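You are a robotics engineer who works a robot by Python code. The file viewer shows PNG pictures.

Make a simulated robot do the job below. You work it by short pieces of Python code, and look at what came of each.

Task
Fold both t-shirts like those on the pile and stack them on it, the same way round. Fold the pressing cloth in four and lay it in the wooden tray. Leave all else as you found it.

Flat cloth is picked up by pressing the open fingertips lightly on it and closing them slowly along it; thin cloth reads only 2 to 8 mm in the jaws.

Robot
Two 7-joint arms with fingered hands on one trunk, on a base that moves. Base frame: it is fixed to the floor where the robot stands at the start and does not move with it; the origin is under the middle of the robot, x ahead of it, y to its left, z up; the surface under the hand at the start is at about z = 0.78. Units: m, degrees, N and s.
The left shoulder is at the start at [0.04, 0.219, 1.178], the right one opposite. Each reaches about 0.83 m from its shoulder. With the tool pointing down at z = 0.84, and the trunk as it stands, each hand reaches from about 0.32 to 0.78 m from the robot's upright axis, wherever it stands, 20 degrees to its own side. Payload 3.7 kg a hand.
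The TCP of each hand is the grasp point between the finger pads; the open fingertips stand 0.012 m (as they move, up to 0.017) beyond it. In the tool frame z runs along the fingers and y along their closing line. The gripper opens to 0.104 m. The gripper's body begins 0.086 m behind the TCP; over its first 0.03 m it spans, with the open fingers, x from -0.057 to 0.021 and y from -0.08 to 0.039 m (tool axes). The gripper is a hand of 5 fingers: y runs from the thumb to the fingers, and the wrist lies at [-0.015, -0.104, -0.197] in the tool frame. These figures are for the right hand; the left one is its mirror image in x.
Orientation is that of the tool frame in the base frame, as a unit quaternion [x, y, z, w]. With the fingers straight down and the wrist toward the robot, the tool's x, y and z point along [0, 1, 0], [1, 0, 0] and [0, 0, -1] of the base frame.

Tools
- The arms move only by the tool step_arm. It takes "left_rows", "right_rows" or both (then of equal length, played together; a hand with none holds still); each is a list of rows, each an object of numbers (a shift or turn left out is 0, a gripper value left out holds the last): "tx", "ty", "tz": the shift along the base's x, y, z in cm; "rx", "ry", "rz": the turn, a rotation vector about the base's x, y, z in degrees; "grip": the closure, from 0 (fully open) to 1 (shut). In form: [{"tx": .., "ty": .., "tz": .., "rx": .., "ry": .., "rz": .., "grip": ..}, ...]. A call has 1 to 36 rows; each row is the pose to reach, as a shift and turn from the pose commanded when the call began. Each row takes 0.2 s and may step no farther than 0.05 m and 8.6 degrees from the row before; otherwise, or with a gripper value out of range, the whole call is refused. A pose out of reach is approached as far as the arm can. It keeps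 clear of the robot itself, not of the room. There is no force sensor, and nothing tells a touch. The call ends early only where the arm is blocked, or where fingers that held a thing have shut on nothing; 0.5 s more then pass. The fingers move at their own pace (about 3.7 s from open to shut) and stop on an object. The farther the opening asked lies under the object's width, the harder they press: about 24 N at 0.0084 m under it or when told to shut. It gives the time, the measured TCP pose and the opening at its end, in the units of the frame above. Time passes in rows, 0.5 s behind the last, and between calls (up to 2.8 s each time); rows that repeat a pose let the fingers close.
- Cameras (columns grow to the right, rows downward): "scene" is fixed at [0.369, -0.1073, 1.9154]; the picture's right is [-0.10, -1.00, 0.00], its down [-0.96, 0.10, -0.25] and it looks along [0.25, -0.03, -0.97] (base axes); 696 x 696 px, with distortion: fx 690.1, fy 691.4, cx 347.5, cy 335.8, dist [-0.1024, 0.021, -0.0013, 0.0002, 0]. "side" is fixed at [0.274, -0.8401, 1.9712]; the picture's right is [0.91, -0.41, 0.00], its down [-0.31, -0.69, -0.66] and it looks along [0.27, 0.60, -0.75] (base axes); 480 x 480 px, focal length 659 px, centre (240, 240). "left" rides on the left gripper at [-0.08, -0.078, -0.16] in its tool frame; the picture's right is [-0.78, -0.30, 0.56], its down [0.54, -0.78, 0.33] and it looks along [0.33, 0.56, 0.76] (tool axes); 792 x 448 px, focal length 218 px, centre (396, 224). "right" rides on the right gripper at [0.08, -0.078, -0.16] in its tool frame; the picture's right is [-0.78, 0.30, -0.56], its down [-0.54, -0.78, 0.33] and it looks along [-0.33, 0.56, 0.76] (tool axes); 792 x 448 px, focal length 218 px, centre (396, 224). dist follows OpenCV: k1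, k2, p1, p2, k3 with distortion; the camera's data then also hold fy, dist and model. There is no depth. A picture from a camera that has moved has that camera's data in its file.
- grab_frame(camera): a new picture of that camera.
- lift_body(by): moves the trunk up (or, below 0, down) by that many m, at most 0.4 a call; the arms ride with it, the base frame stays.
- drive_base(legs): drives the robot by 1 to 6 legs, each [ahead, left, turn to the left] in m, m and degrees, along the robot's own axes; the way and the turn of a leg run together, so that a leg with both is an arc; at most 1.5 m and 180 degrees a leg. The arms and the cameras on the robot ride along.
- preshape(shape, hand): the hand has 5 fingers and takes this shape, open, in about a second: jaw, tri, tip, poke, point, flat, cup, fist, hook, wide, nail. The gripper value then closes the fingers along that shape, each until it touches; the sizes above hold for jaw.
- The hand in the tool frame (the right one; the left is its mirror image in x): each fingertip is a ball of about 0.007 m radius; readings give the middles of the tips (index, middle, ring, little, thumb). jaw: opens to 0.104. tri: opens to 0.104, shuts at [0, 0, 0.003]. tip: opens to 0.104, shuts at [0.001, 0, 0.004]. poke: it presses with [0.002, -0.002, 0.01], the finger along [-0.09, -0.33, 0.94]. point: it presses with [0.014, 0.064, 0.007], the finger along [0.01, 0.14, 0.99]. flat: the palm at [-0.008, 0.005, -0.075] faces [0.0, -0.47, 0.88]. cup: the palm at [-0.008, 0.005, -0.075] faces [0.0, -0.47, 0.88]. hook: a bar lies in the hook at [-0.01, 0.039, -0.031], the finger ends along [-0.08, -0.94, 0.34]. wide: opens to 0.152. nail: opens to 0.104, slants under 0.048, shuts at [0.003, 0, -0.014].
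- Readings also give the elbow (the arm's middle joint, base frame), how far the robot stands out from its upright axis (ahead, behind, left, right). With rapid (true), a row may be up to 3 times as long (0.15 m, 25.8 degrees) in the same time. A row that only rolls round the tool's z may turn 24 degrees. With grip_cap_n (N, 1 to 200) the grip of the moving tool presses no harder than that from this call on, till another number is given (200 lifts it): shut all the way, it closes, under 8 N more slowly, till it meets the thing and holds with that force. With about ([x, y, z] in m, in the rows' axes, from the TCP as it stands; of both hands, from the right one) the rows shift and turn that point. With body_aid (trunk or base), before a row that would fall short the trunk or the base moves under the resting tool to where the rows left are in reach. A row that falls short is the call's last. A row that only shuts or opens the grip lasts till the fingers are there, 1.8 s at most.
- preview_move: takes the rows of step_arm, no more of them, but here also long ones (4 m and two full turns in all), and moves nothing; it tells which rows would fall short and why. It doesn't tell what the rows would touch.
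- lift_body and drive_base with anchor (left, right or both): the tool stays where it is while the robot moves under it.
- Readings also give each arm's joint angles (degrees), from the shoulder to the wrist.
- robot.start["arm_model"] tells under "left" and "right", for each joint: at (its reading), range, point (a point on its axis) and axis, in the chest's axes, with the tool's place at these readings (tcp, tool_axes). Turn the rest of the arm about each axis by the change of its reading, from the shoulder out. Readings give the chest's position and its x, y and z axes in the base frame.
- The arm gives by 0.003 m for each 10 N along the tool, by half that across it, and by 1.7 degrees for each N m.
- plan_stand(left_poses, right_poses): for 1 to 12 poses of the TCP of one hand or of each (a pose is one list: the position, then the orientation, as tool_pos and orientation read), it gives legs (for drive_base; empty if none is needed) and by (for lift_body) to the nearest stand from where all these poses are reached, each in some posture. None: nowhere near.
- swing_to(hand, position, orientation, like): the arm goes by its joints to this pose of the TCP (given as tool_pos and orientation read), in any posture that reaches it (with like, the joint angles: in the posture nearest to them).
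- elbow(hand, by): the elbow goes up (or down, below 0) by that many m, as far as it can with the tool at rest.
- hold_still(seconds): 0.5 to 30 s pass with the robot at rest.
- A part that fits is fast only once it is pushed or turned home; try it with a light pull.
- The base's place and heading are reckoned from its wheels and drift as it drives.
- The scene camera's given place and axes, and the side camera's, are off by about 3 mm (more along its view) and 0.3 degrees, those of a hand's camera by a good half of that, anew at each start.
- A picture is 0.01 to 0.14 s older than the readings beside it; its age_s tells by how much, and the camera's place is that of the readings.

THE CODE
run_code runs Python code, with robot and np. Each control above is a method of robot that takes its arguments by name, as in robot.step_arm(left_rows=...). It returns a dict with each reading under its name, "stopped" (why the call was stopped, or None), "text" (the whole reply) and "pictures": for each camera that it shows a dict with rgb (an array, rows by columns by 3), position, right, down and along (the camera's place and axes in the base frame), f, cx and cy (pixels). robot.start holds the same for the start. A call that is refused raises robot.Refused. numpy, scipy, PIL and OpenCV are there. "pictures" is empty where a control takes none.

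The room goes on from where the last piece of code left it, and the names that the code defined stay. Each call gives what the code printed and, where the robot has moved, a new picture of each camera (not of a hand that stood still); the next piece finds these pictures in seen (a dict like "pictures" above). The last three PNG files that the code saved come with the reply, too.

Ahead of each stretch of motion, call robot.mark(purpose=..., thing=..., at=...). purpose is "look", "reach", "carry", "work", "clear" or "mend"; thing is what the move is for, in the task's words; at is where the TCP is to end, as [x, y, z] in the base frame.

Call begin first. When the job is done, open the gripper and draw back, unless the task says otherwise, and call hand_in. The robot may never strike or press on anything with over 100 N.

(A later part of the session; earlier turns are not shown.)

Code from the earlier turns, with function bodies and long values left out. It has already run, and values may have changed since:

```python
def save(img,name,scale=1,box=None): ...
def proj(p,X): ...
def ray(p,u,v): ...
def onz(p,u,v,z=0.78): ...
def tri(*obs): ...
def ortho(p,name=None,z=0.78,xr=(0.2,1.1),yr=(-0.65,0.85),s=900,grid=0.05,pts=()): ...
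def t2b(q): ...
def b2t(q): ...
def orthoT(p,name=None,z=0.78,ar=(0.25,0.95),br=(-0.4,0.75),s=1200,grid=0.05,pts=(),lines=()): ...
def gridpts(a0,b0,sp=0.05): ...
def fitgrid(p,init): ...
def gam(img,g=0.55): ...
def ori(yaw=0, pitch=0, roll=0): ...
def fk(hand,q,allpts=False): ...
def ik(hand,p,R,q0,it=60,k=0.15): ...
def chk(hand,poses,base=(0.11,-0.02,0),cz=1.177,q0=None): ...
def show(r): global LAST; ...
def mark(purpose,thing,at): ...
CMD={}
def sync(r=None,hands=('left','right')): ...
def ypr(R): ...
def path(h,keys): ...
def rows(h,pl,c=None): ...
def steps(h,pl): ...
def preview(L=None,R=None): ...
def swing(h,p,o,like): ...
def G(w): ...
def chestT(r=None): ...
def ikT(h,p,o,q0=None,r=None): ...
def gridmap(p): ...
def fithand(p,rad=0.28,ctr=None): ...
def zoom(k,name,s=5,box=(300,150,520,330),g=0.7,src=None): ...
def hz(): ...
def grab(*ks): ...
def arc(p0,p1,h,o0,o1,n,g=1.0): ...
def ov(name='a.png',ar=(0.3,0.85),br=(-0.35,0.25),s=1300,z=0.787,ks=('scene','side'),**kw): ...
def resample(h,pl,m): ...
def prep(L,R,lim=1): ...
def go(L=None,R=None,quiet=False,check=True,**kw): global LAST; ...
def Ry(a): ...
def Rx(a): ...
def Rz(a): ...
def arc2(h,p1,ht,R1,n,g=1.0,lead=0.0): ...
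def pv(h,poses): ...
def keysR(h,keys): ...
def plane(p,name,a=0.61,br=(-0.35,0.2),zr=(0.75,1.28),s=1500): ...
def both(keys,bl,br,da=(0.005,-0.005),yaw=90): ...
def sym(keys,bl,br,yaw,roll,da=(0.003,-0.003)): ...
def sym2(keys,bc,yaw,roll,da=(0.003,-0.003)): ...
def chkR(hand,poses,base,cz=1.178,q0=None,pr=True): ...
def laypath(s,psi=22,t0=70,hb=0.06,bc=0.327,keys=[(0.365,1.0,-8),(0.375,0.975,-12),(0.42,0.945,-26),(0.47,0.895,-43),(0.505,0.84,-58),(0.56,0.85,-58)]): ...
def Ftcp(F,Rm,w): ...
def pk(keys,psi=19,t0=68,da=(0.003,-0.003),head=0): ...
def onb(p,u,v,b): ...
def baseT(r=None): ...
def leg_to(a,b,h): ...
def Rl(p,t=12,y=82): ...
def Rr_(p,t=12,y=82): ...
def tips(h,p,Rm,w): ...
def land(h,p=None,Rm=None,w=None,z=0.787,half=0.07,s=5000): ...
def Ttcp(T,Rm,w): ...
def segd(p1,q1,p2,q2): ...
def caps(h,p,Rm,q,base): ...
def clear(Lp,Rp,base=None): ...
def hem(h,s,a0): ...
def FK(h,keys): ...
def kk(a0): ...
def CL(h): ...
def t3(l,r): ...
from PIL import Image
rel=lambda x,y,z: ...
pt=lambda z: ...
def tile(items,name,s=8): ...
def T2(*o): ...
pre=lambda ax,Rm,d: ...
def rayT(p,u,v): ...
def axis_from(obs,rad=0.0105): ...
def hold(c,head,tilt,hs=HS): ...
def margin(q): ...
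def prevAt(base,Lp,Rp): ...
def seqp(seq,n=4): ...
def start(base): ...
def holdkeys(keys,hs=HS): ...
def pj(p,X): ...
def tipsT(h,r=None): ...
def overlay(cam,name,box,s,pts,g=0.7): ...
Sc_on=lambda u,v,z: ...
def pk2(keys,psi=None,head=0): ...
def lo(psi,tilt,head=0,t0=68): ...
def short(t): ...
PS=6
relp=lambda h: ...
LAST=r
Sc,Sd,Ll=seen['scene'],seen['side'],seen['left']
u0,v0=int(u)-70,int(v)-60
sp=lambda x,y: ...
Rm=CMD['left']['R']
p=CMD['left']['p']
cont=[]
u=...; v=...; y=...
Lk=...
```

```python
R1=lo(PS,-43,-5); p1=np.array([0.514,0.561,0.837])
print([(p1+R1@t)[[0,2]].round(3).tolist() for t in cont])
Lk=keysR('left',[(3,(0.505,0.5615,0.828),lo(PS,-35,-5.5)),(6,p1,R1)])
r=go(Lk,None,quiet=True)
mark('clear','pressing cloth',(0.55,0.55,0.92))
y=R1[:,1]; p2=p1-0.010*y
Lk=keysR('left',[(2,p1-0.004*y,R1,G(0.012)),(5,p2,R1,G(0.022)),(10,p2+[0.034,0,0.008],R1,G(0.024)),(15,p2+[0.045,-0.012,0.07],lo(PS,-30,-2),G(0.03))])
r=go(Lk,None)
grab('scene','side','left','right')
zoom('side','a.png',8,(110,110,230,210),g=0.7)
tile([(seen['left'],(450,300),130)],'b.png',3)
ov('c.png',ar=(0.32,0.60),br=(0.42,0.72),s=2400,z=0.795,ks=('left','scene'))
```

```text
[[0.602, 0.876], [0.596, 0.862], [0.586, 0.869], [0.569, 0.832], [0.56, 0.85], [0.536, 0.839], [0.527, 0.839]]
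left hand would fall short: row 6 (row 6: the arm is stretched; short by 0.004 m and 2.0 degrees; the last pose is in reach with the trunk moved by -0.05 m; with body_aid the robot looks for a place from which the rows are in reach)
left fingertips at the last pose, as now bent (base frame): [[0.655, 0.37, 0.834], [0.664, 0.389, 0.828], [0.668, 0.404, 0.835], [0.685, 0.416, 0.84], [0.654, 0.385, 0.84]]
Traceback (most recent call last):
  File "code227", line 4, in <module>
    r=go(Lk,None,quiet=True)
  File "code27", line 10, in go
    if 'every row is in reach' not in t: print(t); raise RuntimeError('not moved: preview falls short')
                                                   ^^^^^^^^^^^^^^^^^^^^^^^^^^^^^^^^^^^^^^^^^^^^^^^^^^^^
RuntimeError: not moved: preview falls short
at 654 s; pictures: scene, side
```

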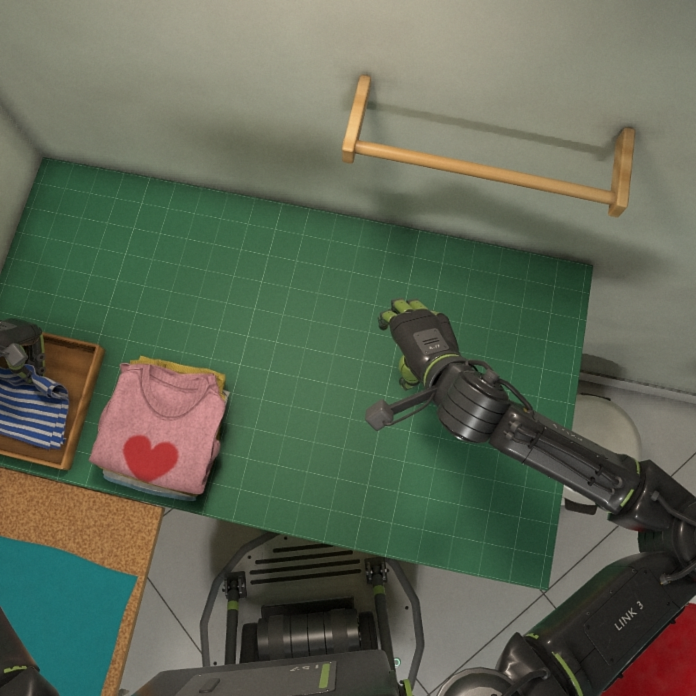

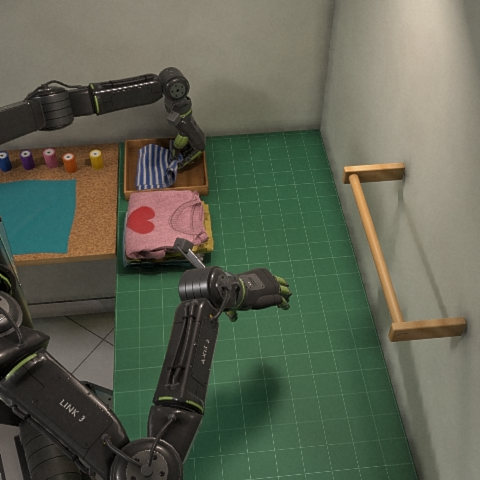

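```python
R1=lo(PS,-37,-5); p1=np.array([0.516,0.560,0.834]); y=R1[:,1]; p2=p1-0.010*y
Lk=keysR('left',[(3,(0.506,0.561,0.826),lo(PS,-33,-5.5),1.0),(6,p1,R1,1.0),(7,p1,R1,1.0),(9,p1-0.004*y,R1,G(0.012)),(12,p2,R1,G(0.022)),(17,p2+[0.032,-0.002,0.004],lo(PS,-26,-4),G(0.024)),(22,p2+[0.045,-0.015,0.07],lo(PS,-20,0),G(0.03))])
rim=np.array([0.566,0.821])
for i,(p,Rm,g) in enumerate(Lk):
    w=0.104*(1-g); C=np.array([(p+Rm@(t+np.array([0,w/2*max(0,1+t[2]/0.09),0])))[[0,2]] for t in [cont[1],cont[3],cont[5],np.array([0.011,0.01,0.01])]])
    dmin=min(np.linalg.norm(C[j]+(C[j+1]-C[j])*s-rim) for j in range(3) for s in np.linspace(0,1,20)); print(i,round(dmin,3),end=' | ')
print(short(robot.preview_move(left_rows=rows('left',Lk))['text']))
```

```text
0 0.011 | 1 0.01 | 2 0.011 | 3 0.011 | 4 0.013 | 5 0.014 | 6 0.014 | 7 0.014 | 8 0.014 | 9 0.015 | 10 0.015 | 11 0.016 | 12 0.018 | 13 0.02 | 14 0.021 | 15 0.014 | 16 0.009 | 17 0.011 | 18 0.028 | 19 0.047 | 20 0.063 | 21 0.07 | ['every row is in reach']
at 654 s; pictures: scene, side
```

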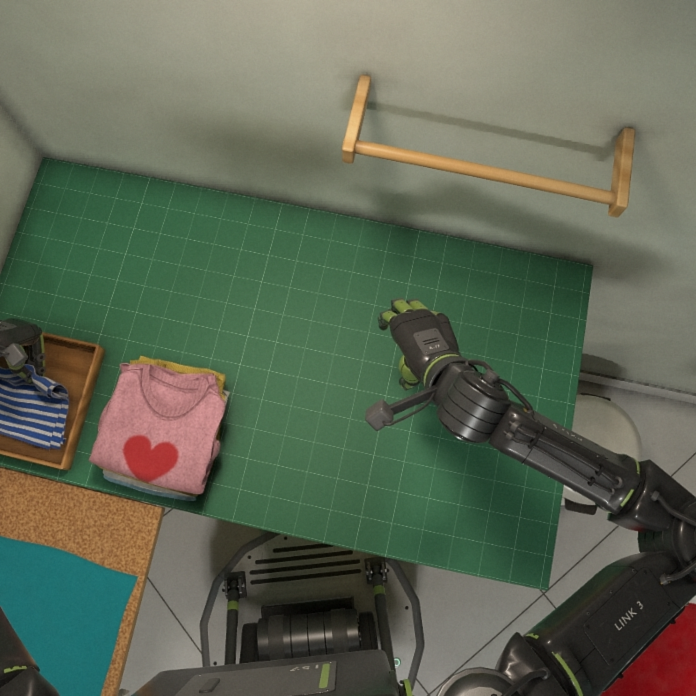

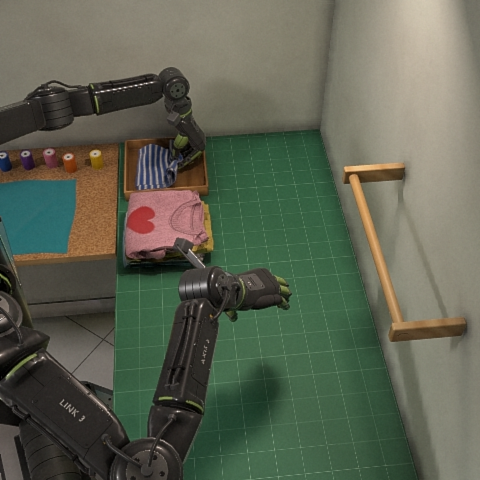

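```python
mark('carry','pressing cloth',p1)
r=go(Lk[:6],None,quiet=True)
mark('clear','pressing cloth',Lk[-1][0])
r=go(Lk[7:],None)
grab('scene','side','left','right')
zoom('side','a.png',8,(110,110,230,210),g=0.7)
tile([(seen['left'],(450,310),130)],'b.png',3)
ov('c.png',ar=(0.32,0.60),br=(0.42,0.72),s=2400,z=0.795,ks=('left','scene'))
```

```text
t 658.5 stopped None
left [0.5532 0.5469 0.9099] ypr [ -2.1 -20.   -6.5] w 0.0294 q [67.4, 40.0, -49.6, 54.3, 70.1, -83.8, -10.8] el [0.24 0.51 1.09]
right [ 0.6158 -0.0182  0.969 ] ypr [27.   4.9  8.1] w 0.0682 q [65.6, 64.0, -66.1, 123.1, 54.7, -63.9, 54.4] el [ 0.43 -0.39  1.12]
left dev mm [ 0.1  0.8 -0.1]
at 659 s; pictures: scene, left, side, a.png, b.png, c.png
```

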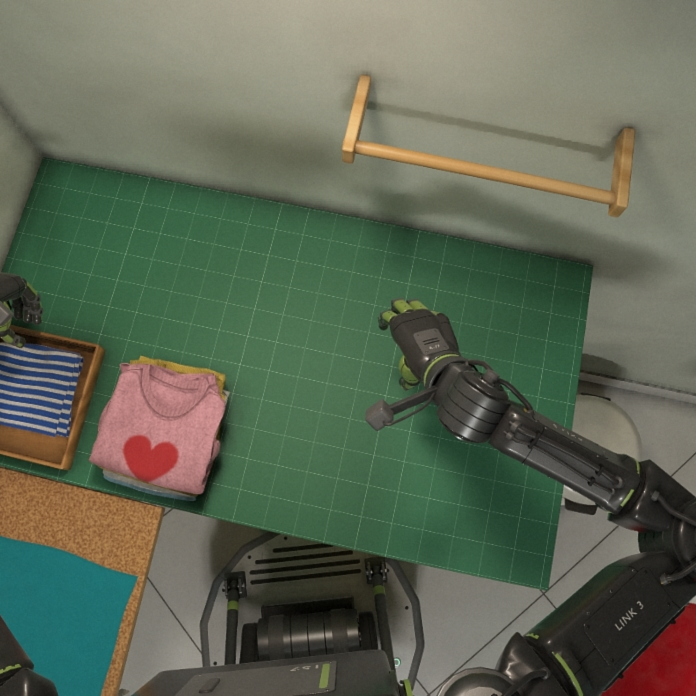

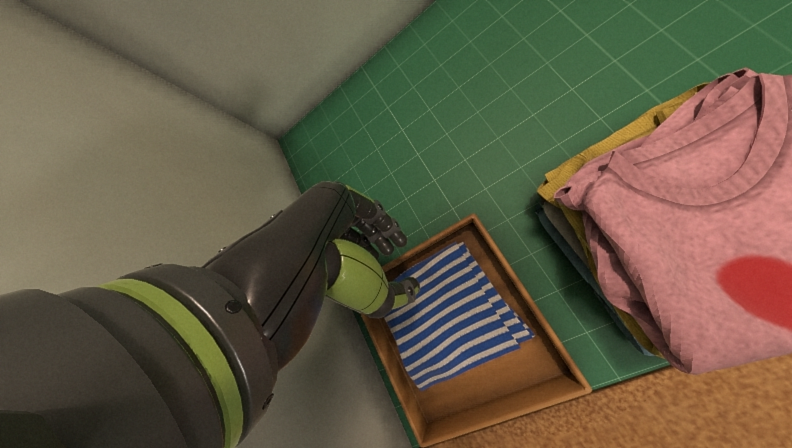

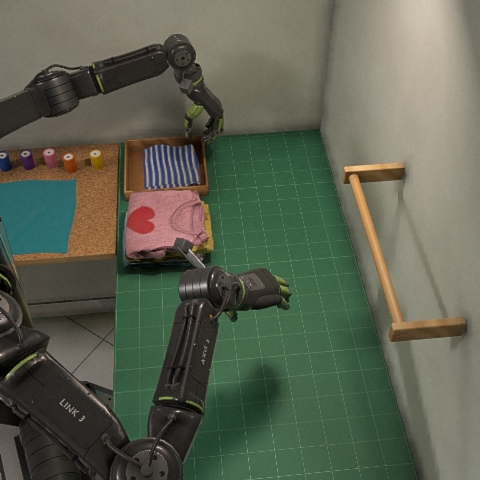

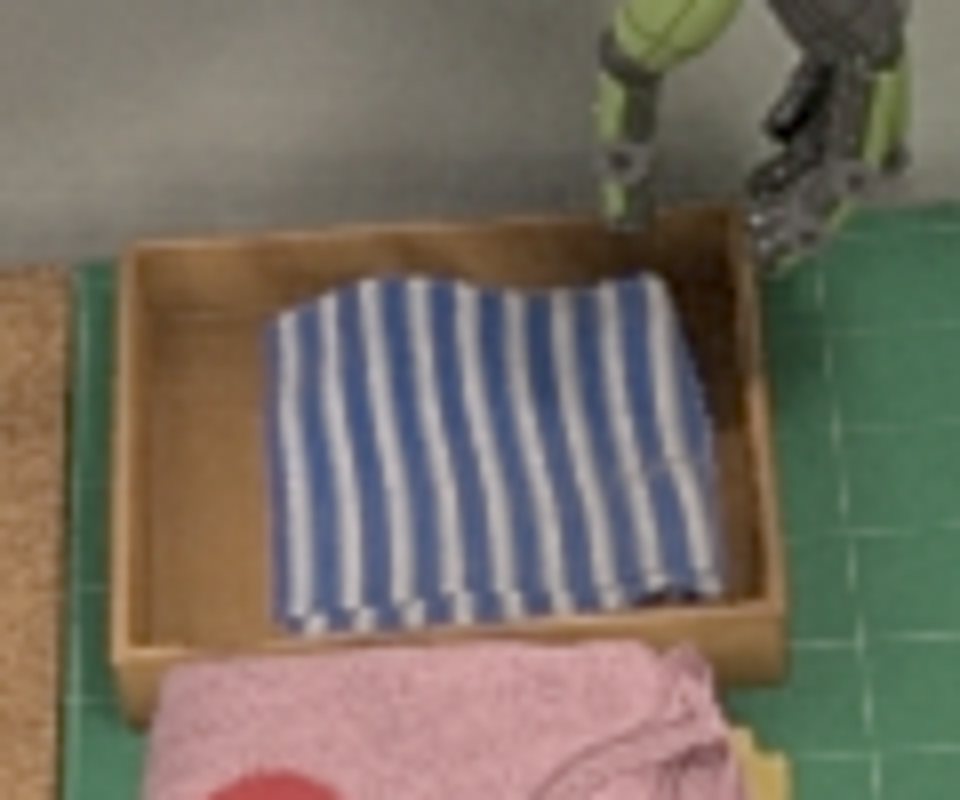

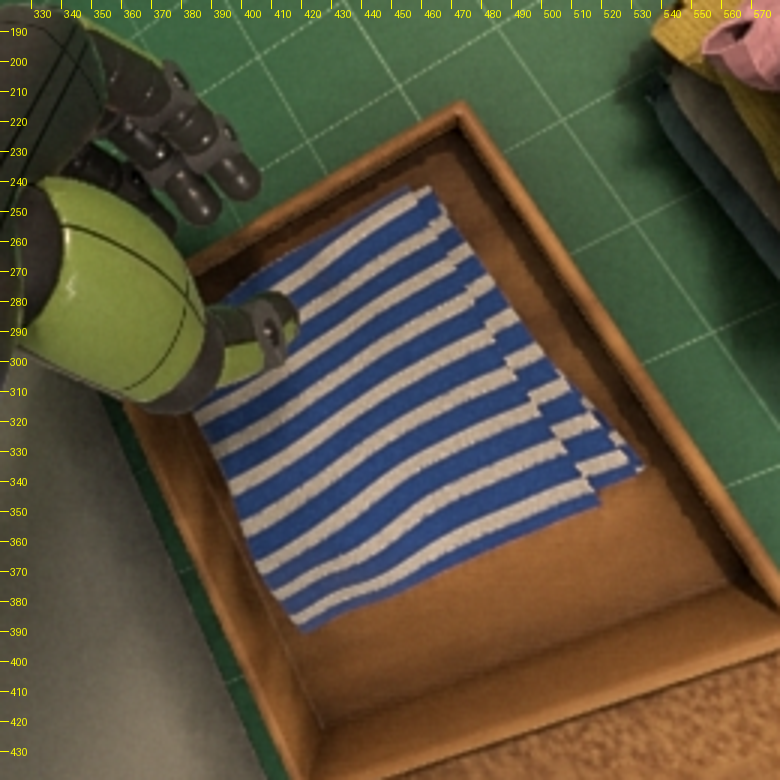

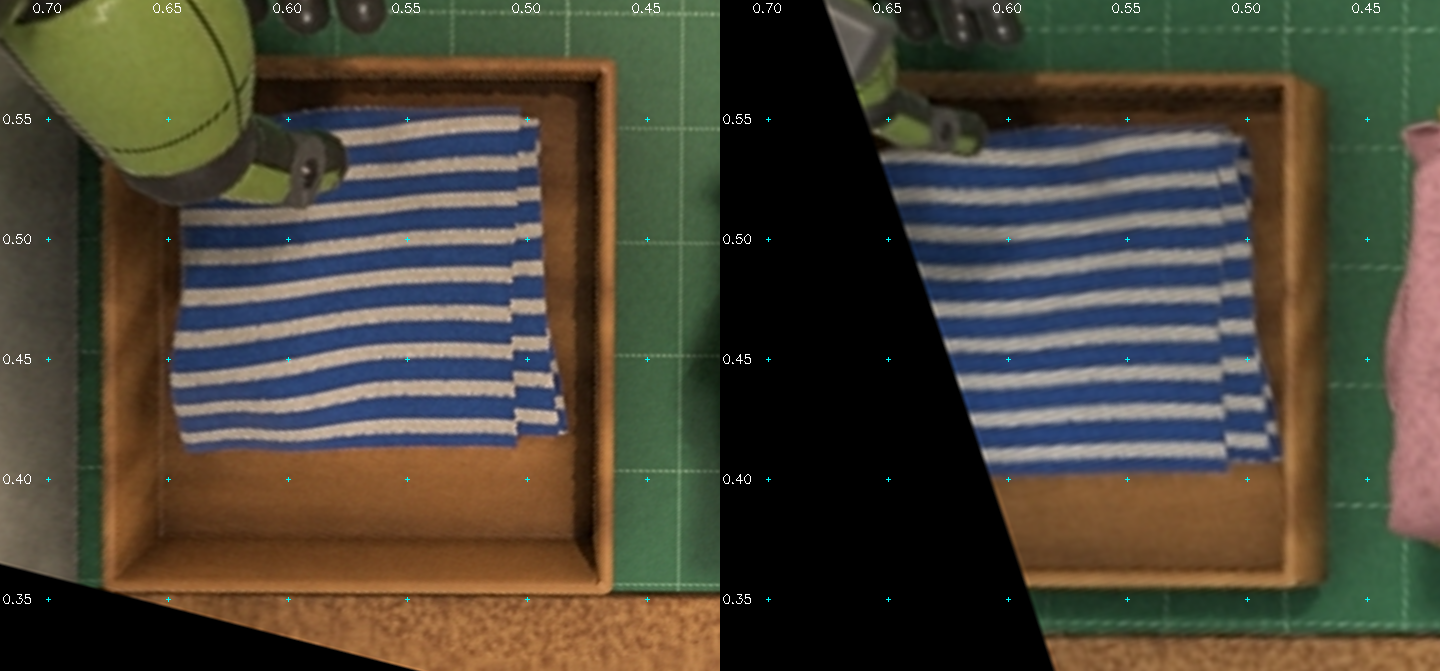

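```python
Sd,Ll=seen['side'],dict(seen['left'])
Ll['position']=np.array(Ll['position'])+t2b(np.array([-0.008,0,0]))
sp=lambda x,y:(Sd,110+x/8-0.5,110+y/8-0.5)
for a,b in zip([(418,387),(409,378),(404,368),(399,356),(395,344),(390,331),(385,318)],[(288,312),(328,297),(370,281),(417,279),(465,285),(512,292),(562,292)]):
    print(T2((Ll,*a),sp(*b)))
print('floor corner',T2((Ll,427,422),sp(148,318)))
print('right edge',T2((Ll,516,342),sp(298,608)),T2((Ll,487,303),sp(505,593)),T2((Ll,459,245),sp(712,575)))
print('rim',T2((Ll,591,391),sp(112,663)),T2((Ll,473,214),sp(784,610)))
```

```text
(array([0.4128, 0.6367, 0.8099]), array([0.0018, 0.0018]))
(array([0.4262, 0.6421, 0.8108]), array([0.0017, 0.0017]))
(array([0.4413, 0.6374, 0.8202]), array([0.0021, 0.0021]))
(array([0.4565, 0.6354, 0.8218]), array([0.0017, 0.0017]))
(array([0.4713, 0.6339, 0.8197]), array([0.0007, 0.0007]))
(array([0.4866, 0.6354, 0.814 ]), array([0.0009, 0.0009]))
(array([0.5035, 0.6339, 0.8138]), array([0.0012, 0.0012]))
floor corner (array([0.3652, 0.6563, 0.7934]), array([0.0031, 0.0031]))
right edge (array([0.413 , 0.5056, 0.8005]), array([0.0017, 0.0017])) (array([0.4709, 0.5087, 0.8009]), array([0.0064, 0.0064])) (array([0.5414, 0.5013, 0.8063]), array([0.0016, 0.0016]))
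rim (array([0.3571, 0.4688, 0.8178]), array([0.0019, 0.0019])) (array([0.5632, 0.4676, 0.8212]), array([0.0008, 0.0008]))
at 659 s; pictures: none, as the robot has not moved
```

```python
Rp=ori(0,-15,-14); Tt=[np.array(t) for t in LAST['left_fingertips']]
pp=np.array([0.463,0.620,0.8075])-Rp@Tt[2]
print(pp.round(3),[(pp+Rp@t).round(3).tolist() for t in Tt],'wrist',(pp+Rp@np.array([0.015,-0.104,-0.197])).round(3))
Lk=keysR('left',[(7,pp+[0.012,-0.008,0.06],Rp,G(0.03)),(13,pp,Rp),(15,pp,Rp),(20,pp+[0,-0.003,0.06],Rp)])
o=chkR('left',[(x[0],x[1]) for x in Lk[::4]],baseT())
print(short(robot.preview_move(left_rows=rows('left',Lk))['text']))
```

```text
[0.444 0.595 0.82 ] [[0.465, 0.588, 0.812], [0.464, 0.604, 0.809], [0.463, 0.62, 0.808], [0.468, 0.638, 0.815], [0.421, 0.594, 0.824]] wrist [0.392 0.657 1.028]
left [0.548 0.548 0.909] [ 71.  43. -60.  54.  78. -79. -10.] err 0.000 0 elbow [0.23 0.52 1.11]
left [0.479 0.577 0.892] [ 61.  58. -57.  67.  88. -73. -10.] err 0.000 0 elbow [0.15 0.55 1.1 ]
left [0.45  0.591 0.859] [ 54.  61. -54.  67.  92. -69. -14.] err 0.000 0 elbow [0.12 0.55 1.09]
left [0.444 0.595 0.82 ] [ 48.  59. -50.  64.  90. -66. -18.] err 0.000 0 elbow [0.12 0.55 1.07]
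left [0.444 0.594 0.841] [ 49.  60. -49.  66.  90. -69. -16.] err 0.000 0 elbow [0.12 0.55 1.08]
['every row is in reach']
at 659 s; pictures: scene, side
```

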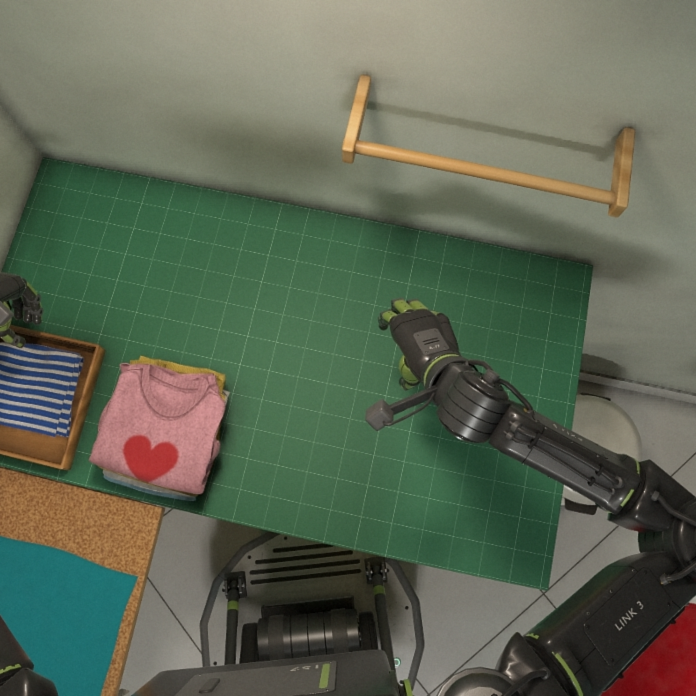

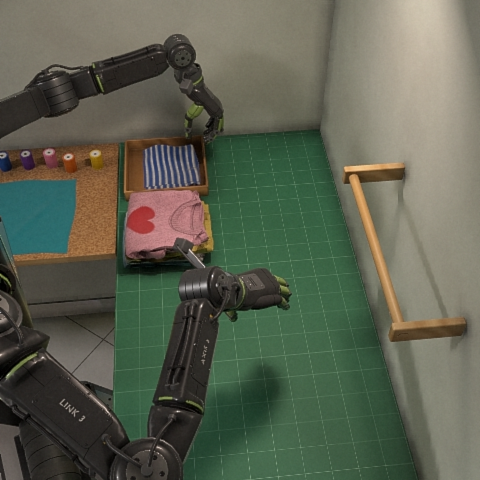

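```python
Rp=ori(0,-15,-3)
pp=np.array([0.463,0.625,0.8095])-Rp@Tt[2]
print(pp.round(3),[(pp+Rp@t).round(3).tolist() for t in Tt],'wrist',(pp+Rp@np.array([0.015,-0.104,-0.197])).round(3))
mark('work','pressing cloth: pat it flat in the tray',pp)
Lk=keysR('left',[(7,pp+[0.012,-0.008,0.06],Rp,G(0.03)),(13,pp,Rp),(15,pp,Rp)])
r=go(Lk,None)
mark('clear','pressing cloth',(0.46,0.54,0.95))
Lk=keysR('left',[(5,pp+[0,-0.003,0.055],Rp,G(0.035)),(11,(0.47,0.54,0.95),ori(3,-12,-3),G(0.06))])
r=go(Lk,None)
grab('scene','side','left','right')
zoom('side','a.png',8,(110,110,230,210),g=0.7)
ov('c.png',ar=(0.32,0.60),br=(0.42,0.72),s=2400,z=0.795,ks=('left','scene'))
```

```text
[0.443 0.599 0.817] [[0.463, 0.593, 0.808], [0.463, 0.609, 0.808], [0.463, 0.625, 0.81], [0.469, 0.641, 0.82], [0.42, 0.599, 0.821]] wrist [0.393 0.624 1.034]
t 661.6 stopped None
left [0.4427 0.5994 0.8173] ypr [  0.1 -15.2  -3.1] w 0.0294 q [42.2, 59.6, -43.4, 73.9, 75.6, -65.9, -12.5] el [0.11 0.54 1.06]
right [ 0.6155 -0.0178  0.9692] ypr [27.   4.9  8.1] w 0.0682 q [65.6, 63.9, -66.1, 123.0, 54.7, -63.9, 54.3] el [ 0.43 -0.39  1.12]
left dev mm [ 0.1  0.5 -0.1]
t 664.1 stopped None
left [0.4696 0.5404 0.9501] ypr [  3.  -12.2  -3. ] w 0.0582 q [54.0, 61.9, -42.1, 91.1, 73.6, -79.8, 6.7] el [0.12 0.55 1.1 ]
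right [ 0.6155 -0.0179  0.9692] ypr [27.   4.9  8.1] w 0.0682 q [65.5, 63.9, -66.1, 123.0, 54.5, -63.8, 54.3] el [ 0.43 -0.39  1.12]
left dev mm [-0.4  0.4  0.1]
at 664 s; pictures: scene, left, side, a.png, c.png
```

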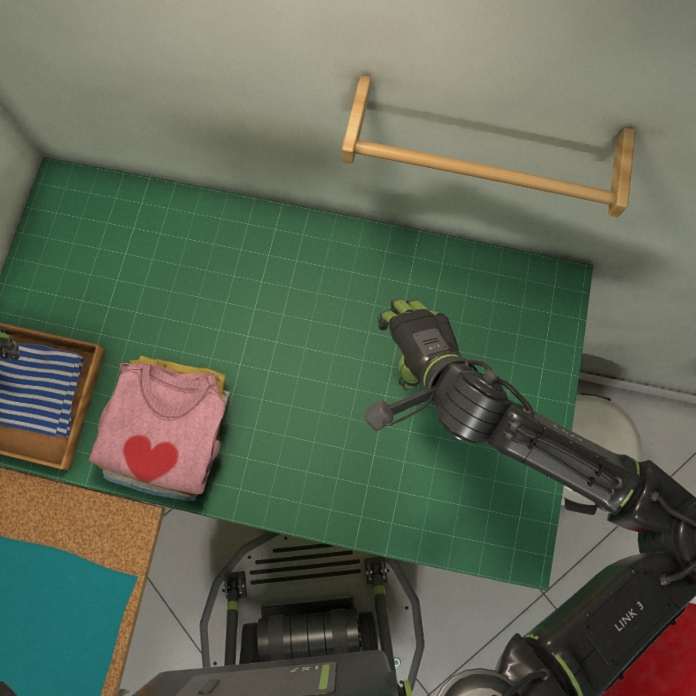

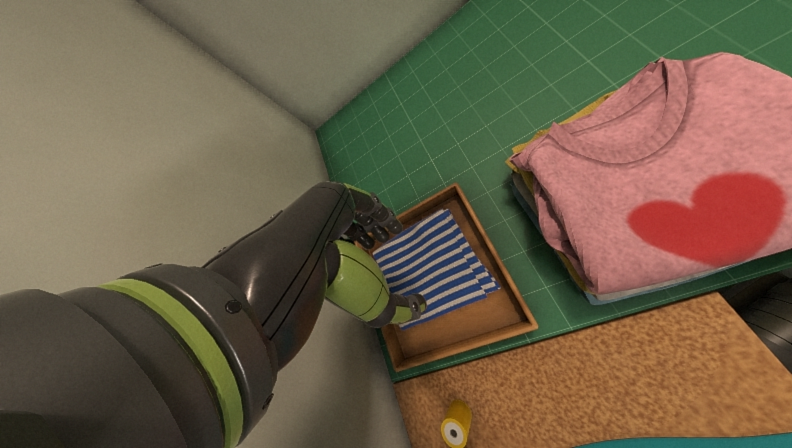

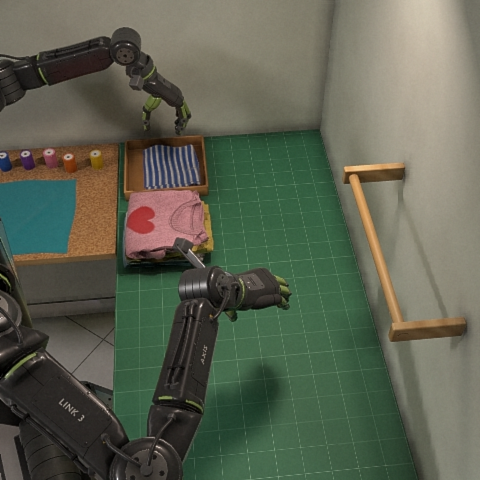

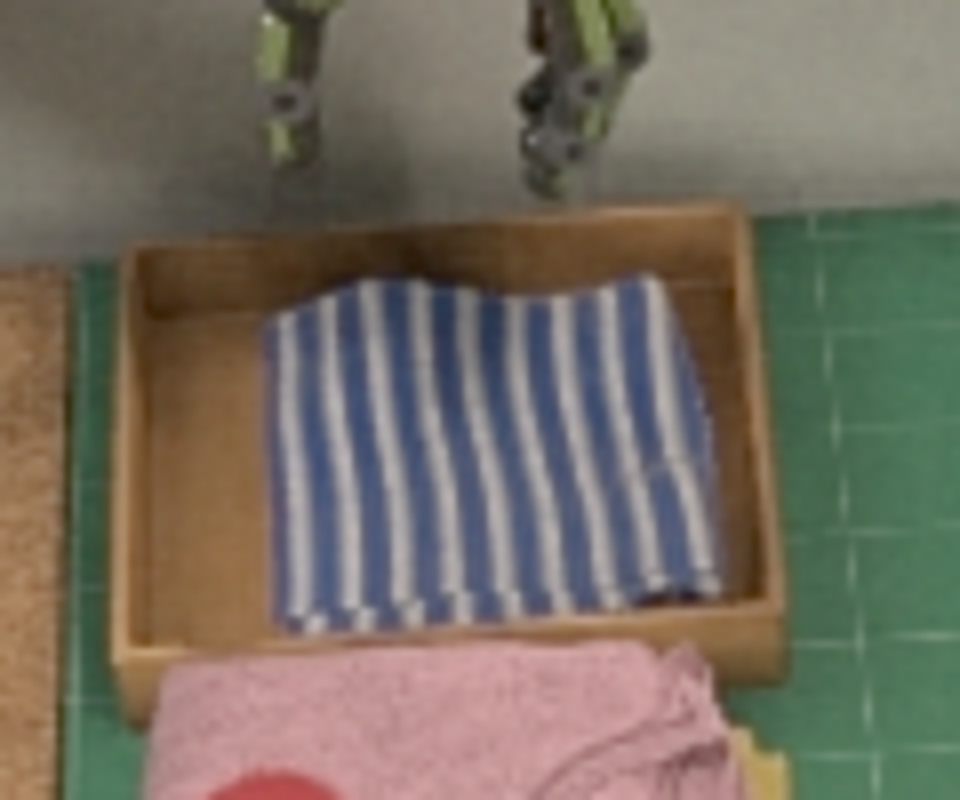

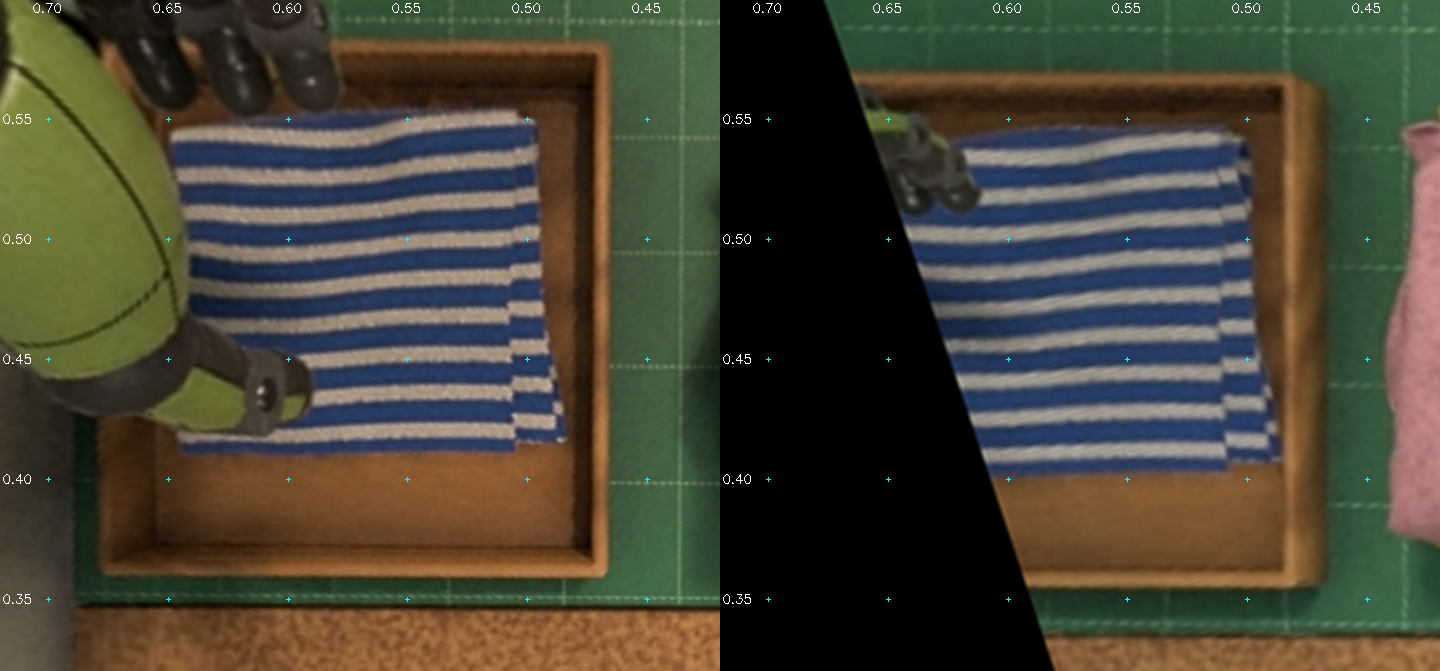

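```python
def camL(p,Rm):
    return dict(o=p+Rm@np.array([-0.08,-0.078,-0.16]),r=Rm@np.array([-0.78,-0.30,0.56]),d=Rm@np.array([0.54,-0.78,0.33]),a=Rm@np.array([0.33,0.56,0.76]))
def pix(c,X):
    v=np.array(X)-c['o']; z=v@c['a']; return (round(396+218*(v@c['r'])/z),round(224+218*(v@c['d'])/z))
X=np.array([0.418,0.635,0.80])
for p,ypr in (((0.40,0.57,0.93),(0,45,0)),((0.39,0.59,0.92),(15,45,0)),((0.40,0.60,0.93),(10,55,10)),((0.42,0.60,0.92),(10,55,20)),((0.43,0.60,0.91),(5,50,25)),((0.44,0.60,0.92),(5,60,0))):
    p=np.array(p); Rm=ori(*ypr); c=camL(p,Rm); v=X-c['o']
    P=keysR('left',[(12,p,Rm)])
    o=chkR('left',[(x[0],x[1]) for x in P[::2]+[P[-1]]],baseT(),pr=False); B=baseT()
    el=Rz(B[2])@fk('left',o[-1][0],True)[2][3]+[B[0],B[1],1.178]
    print(p,ypr,'cam',c['o'].round(2),'dist %.2f dep(a) %.0f'%(np.linalg.norm(v),np.degrees(np.arctan2(-v[2],v[0]))),pix(c,X),'wrist',(p+Rm@np.array([0.015,-0.104,-0.197])).round(2),'elbow',el.round(2),short(robot.preview_move(left_rows=rows('left',P))['text'])[0][:60])
```

```text
[0.4  0.57 0.93] (0, 45, 0) cam [0.23 0.49 0.99] dist 0.30 dep(a) 45 (427, 370) wrist [0.19 0.58 1.  ] elbow [-0.02  0.55  1.2 ] every row is in reach
[0.39 0.59 0.92] (15, 45, 0) cam [0.25 0.47 0.98] dist 0.30 dep(a) 46 (443, 340) wrist [0.18 0.55 0.99] elbow [-0.03  0.55  1.19] every row is in reach
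[0.4  0.6  0.93] (10, 55, 10) cam [0.26 0.47 0.95] dist 0.28 dep(a) 43 (471, 371) wrist [0.19 0.54 0.96] elbow [-0.02  0.56  1.17] every row is in reach
[0.42 0.6  0.92] (10, 55, 20) cam [0.3  0.45 0.93] dist 0.26 dep(a) 47 (473, 376) wrist [0.22 0.51 0.94] elbow [-0.01  0.56  1.13] every row is in reach
[0.43 0.6  0.91] (5, 50, 25) cam [0.31 0.45 0.92] dist 0.25 dep(a) 48 (470, 369) wrist [0.23 0.51 0.95] elbow [-0.01  0.55  1.12] every row is in reach
[0.44 0.6  0.92] (5, 60, 0) cam [0.27 0.5  0.93] dist 0.24 dep(a) 42 (438, 422) wrist [0.22 0.6  0.93] elbow [-0.    0.56  1.12] every row is in reach
at 664 s; pictures: scene, side
```

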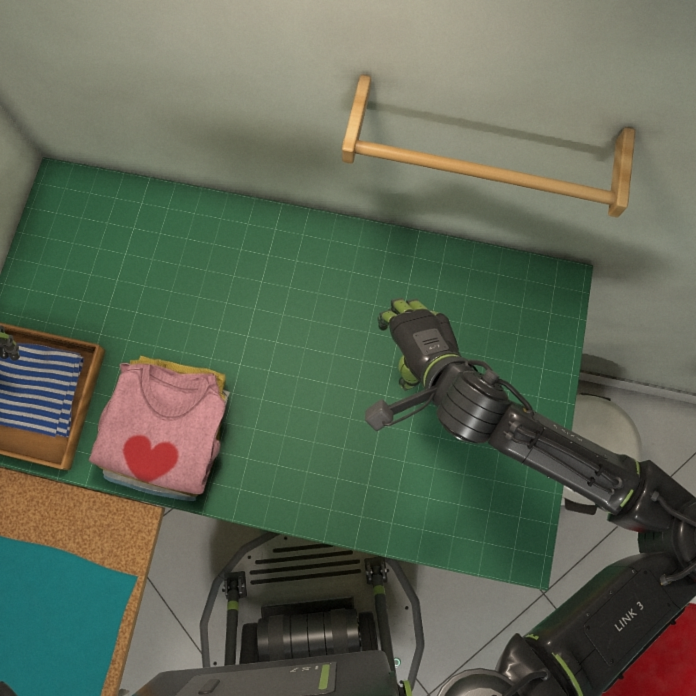

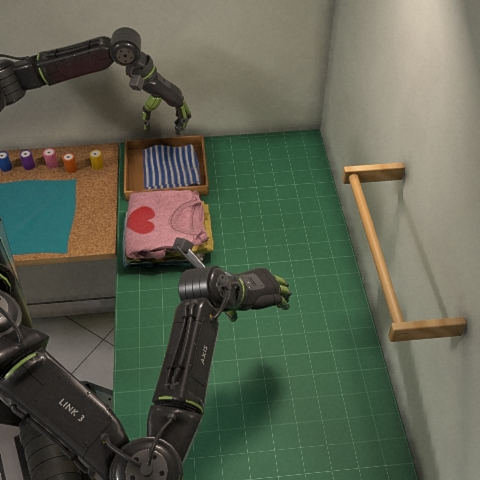

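```python
p=np.array([0.412,0.585,0.882]); Rm=ori(8,54,0); c=camL(p,Rm); print(c['o'].round(3),pix(c,X),(p+Rm@np.array([0.015,-0.104,-0.197])).round(3))
mark('look','pressing cloth: its near corner in the tray',p)
Lk=keysR('left',[(7,(0.44,0.565,0.93),ori(6,22,0),G(0.04)),(15,p,Rm,G(0.03))])
r=go(Lk,None)
grab('scene','side','left')
zoom('left','a.png',5,(380,270,620,448),g=0.6)
```

```text
[0.25  0.481 0.913] (412, 350) [0.192 0.569 0.914]
t 668.1 stopped None
left [0.4114 0.5859 0.8821] ypr [ 8.1 54.1 -0.3] w 0.0311 q [36.7, 85.1, -88.1, 98.2, -92.5, -51.5, 171.4] el [0.   0.56 1.14]
right [ 0.6157 -0.0175  0.9695] ypr [27.   4.9  8.1] w 0.0682 q [65.6, 63.8, -66.2, 122.8, 54.6, -63.7, 54.2] el [ 0.43 -0.39  1.12]
left dev mm [-0.6  0.9  0.1]
at 668 s; pictures: scene, left, side, a.png
```

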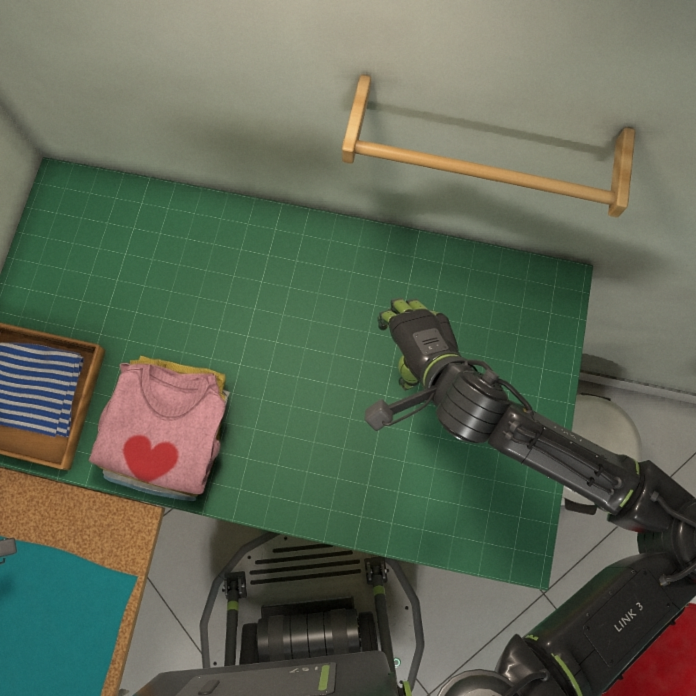

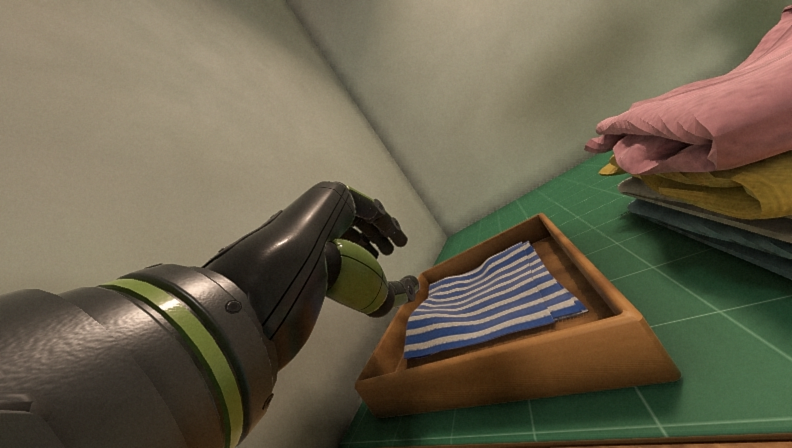

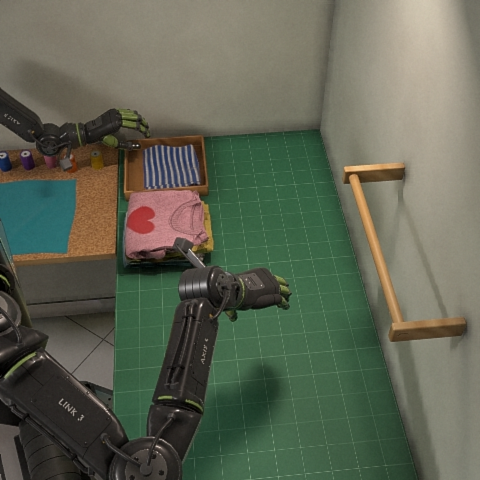

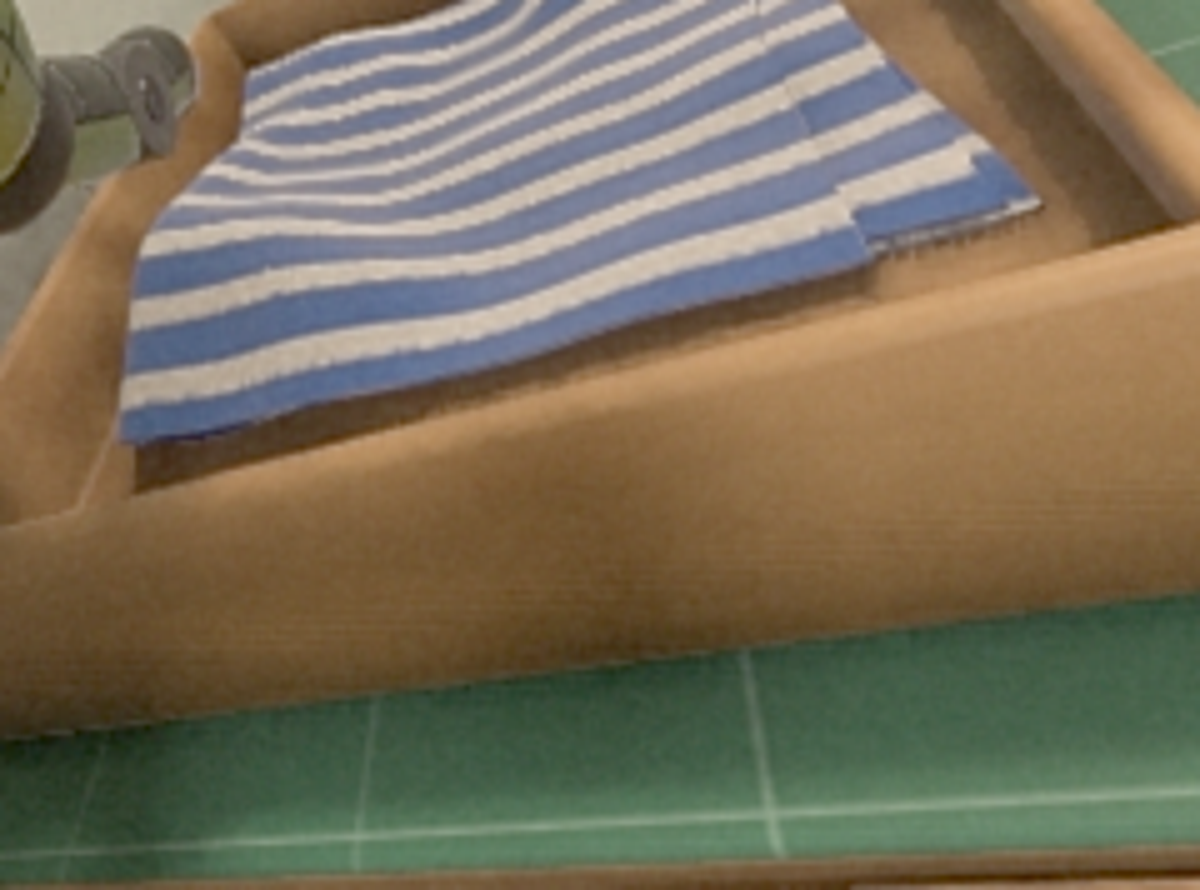

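```python
Ll=seen['left']; Sd=seen['side']; PK=dict(Ll)
zl=lambda x,y:(380+x/5-0.5,270+y/5-0.5)
def on(u,v,ax,val):
    o,d=rayT(Ll,u,v); return (o+d*(val-o[ax])/d[ax]).round(3)
print('rim corners',on(357,384,2,0.82),on(641,317,2,0.82),on(541,213,2,0.82))
for x,y in ((122,443),(200,440),(300,412),(450,378),(600,333),(750,293),(868,260),(1040,208)):
    print((x,y),'floor',on(*zl(x,y),2,0.791),'edge on a=.412',on(*zl(x,y),0,0.412))
print('shadow/rim line',[on(*zl(x,y),2,0.791) for x,y in ((135,492),(450,412),(870,300))])
a=(255*np.clip(Ll['rgb']/255.*2.2,0,1)**0.7).astype(np.uint8)
Image.fromarray(a).crop((392,325,500,385)).resize((1404,780),Image.LANCZOS).save('a.png')
zoom('left','b.png',6,(385,225,600,380),g=0.8)
```

```text
rim corners [0.366 0.662 0.82 ] [0.363 0.47  0.82 ] [0.574 0.47  0.82 ]
(122, 443) floor [0.422 0.657 0.791] edge on a=.412 [0.412 0.647 0.798]
(200, 440) floor [0.416 0.633 0.791] edge on a=.412 [0.412 0.63  0.794]
(300, 412) floor [0.416 0.609 0.791] edge on a=.412 [0.412 0.606 0.794]
(450, 378) floor [0.414 0.577 0.791] edge on a=.412 [0.412 0.576 0.792]
(600, 333) floor [0.415 0.55  0.791] edge on a=.412 [0.412 0.549 0.793]
(750, 293) floor [0.414 0.526 0.791] edge on a=.412 [0.412 0.525 0.793]
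(868, 260) floor [0.414 0.509 0.791] edge on a=.412 [0.412 0.509 0.793]
(1040, 208) floor [0.415 0.487 0.791] edge on a=.412 [0.412 0.487 0.793]
shadow/rim line [array([0.407, 0.646, 0.791]), array([0.406, 0.576, 0.791]), array([0.407, 0.511, 0.791])]
at 668 s; pictures: a.png, b.png
```

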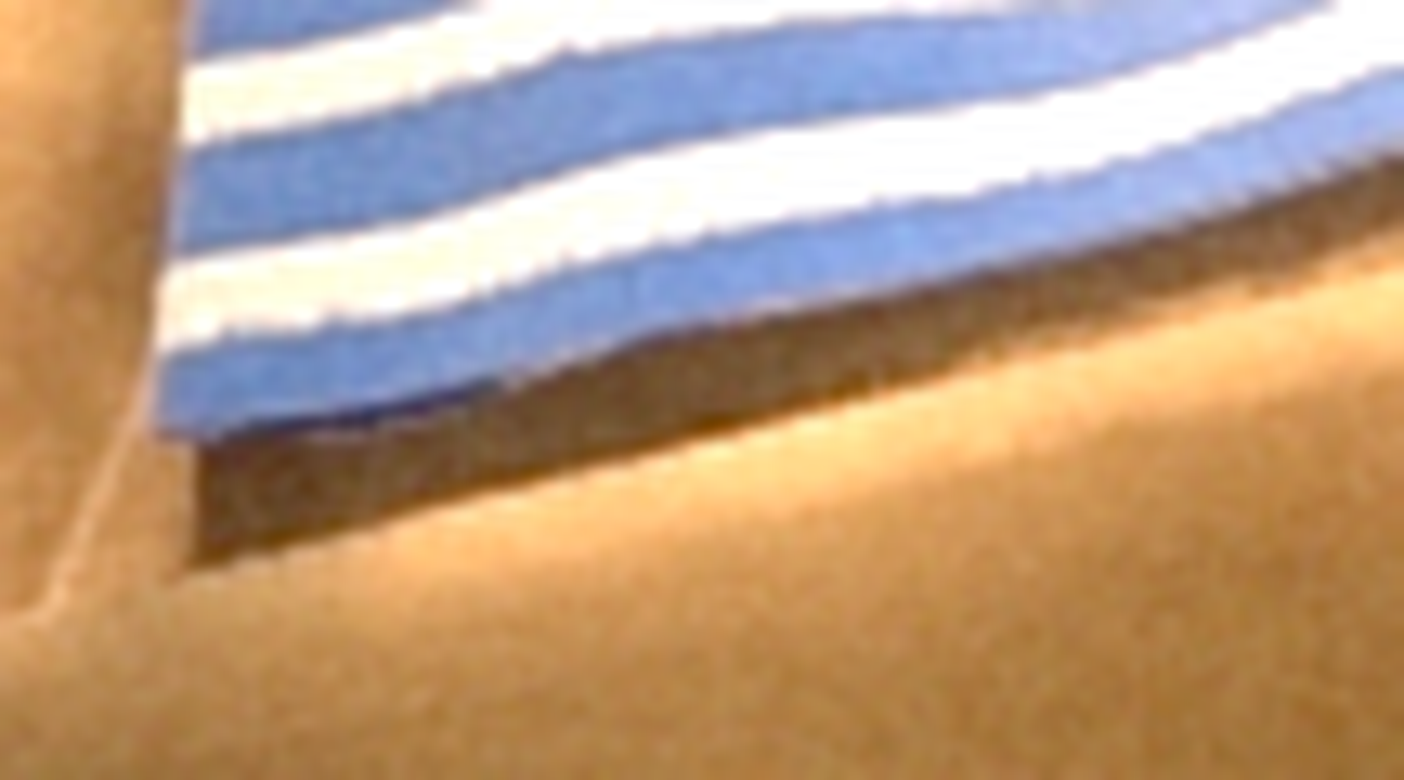

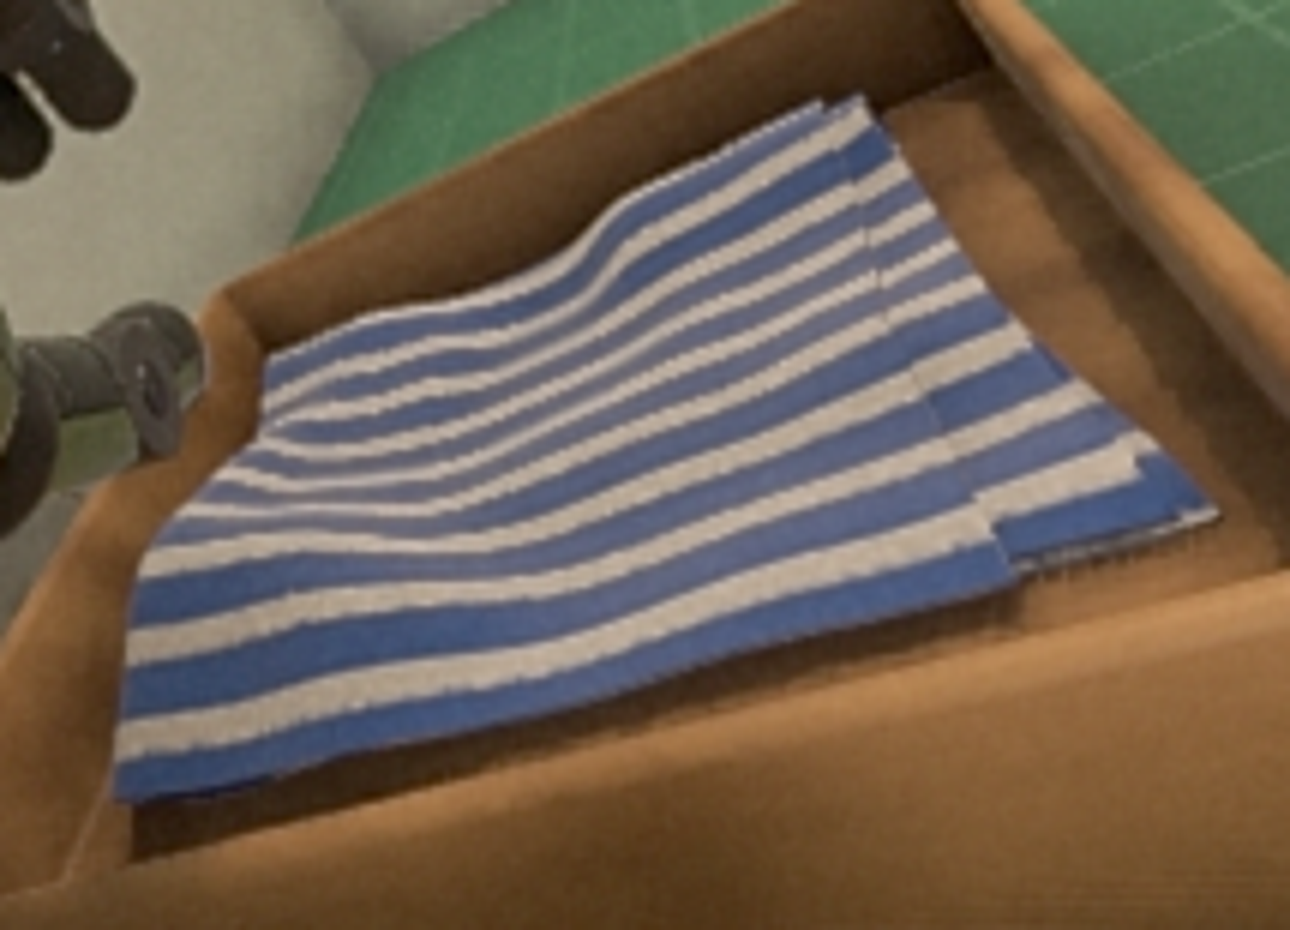

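```python
mark('clear','pressing cloth and pile',(0.42,0.46,1.10))
Lk=keysR('left',[(5,(0.412,0.575,0.95),ori(9,44,0),G(0.055)),(15,(0.42,0.46,1.10),ori(14,12,0),0.0),(17,(0.42,0.46,1.10),ori(14,12,0),0.0)])
Rk=keysR('right',[(15,(0.56,-0.08,1.07),ori(22,8,5),0.0),(17,(0.56,-0.08,1.07),ori(22,8,5),0.0)])
o=chkR('left',[(x[0],x[1]) for x in Lk[::4]],baseT())
r=go(Lk,Rk)
grab('scene','side','left','right')
A=robot.start['pictures']
Image.fromarray(np.hstack([A['scene']['rgb'],seen['scene']['rgb']])).save('a.png')
Image.fromarray(np.hstack([A['side']['rgb'],seen['side']['rgb']])).resize((1440,720),Image.BICUBIC).save('b.png')
zoom('scene','c.png',4,(0,300,260,520),g=0.9)
```

```text
left [0.412 0.584 0.887] [ 26.  85. -76.  99. -92. -49. 170.] err 0.000 0 elbow [-0.    0.56  1.14]
left [0.412 0.575 0.95 ] [ 37.  97. -75. 114. -75. -30. 159.] err 0.000 0 elbow [-0.03  0.55  1.2 ]
left [0.415 0.53  1.023] [ 23. 107. -41. 128.   8. -20.  93.] err 0.000 0 elbow [-0.04  0.54  1.26]
left [0.419 0.471 1.089] [  4. 113.   1. 131.  69. -40.  57.] err 0.000 0 elbow [-0.01  0.53  1.3 ]
left [0.42 0.46 1.1 ] [ -3. 110.  13. 130.  74. -50.  54.] err 0.000 0 elbow [0.   0.54 1.29]
t 672.7 stopped None
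left [0.4195 0.4606 1.0998] ypr [13.8 11.9  0. ] w 0.1037 q [0.0, 146.1, -10.2, 130.1, 67.6, -11.5, 77.6] el [0.04 0.43 1.44]
right [ 0.5597 -0.0801  1.0704] ypr [22.   8.2  5.1] w 0.0944 q [75.3, 77.4, -55.7, 138.3, 67.9, -76.3, 58.2] el [ 0.38 -0.43  1.17]
left dev mm [-0.5  0.6 -0.2]
right dev mm [-0.3 -0.1  0.4]
at 673 s; pictures: scene, right, left, side, a.png, b.png, c.png
```

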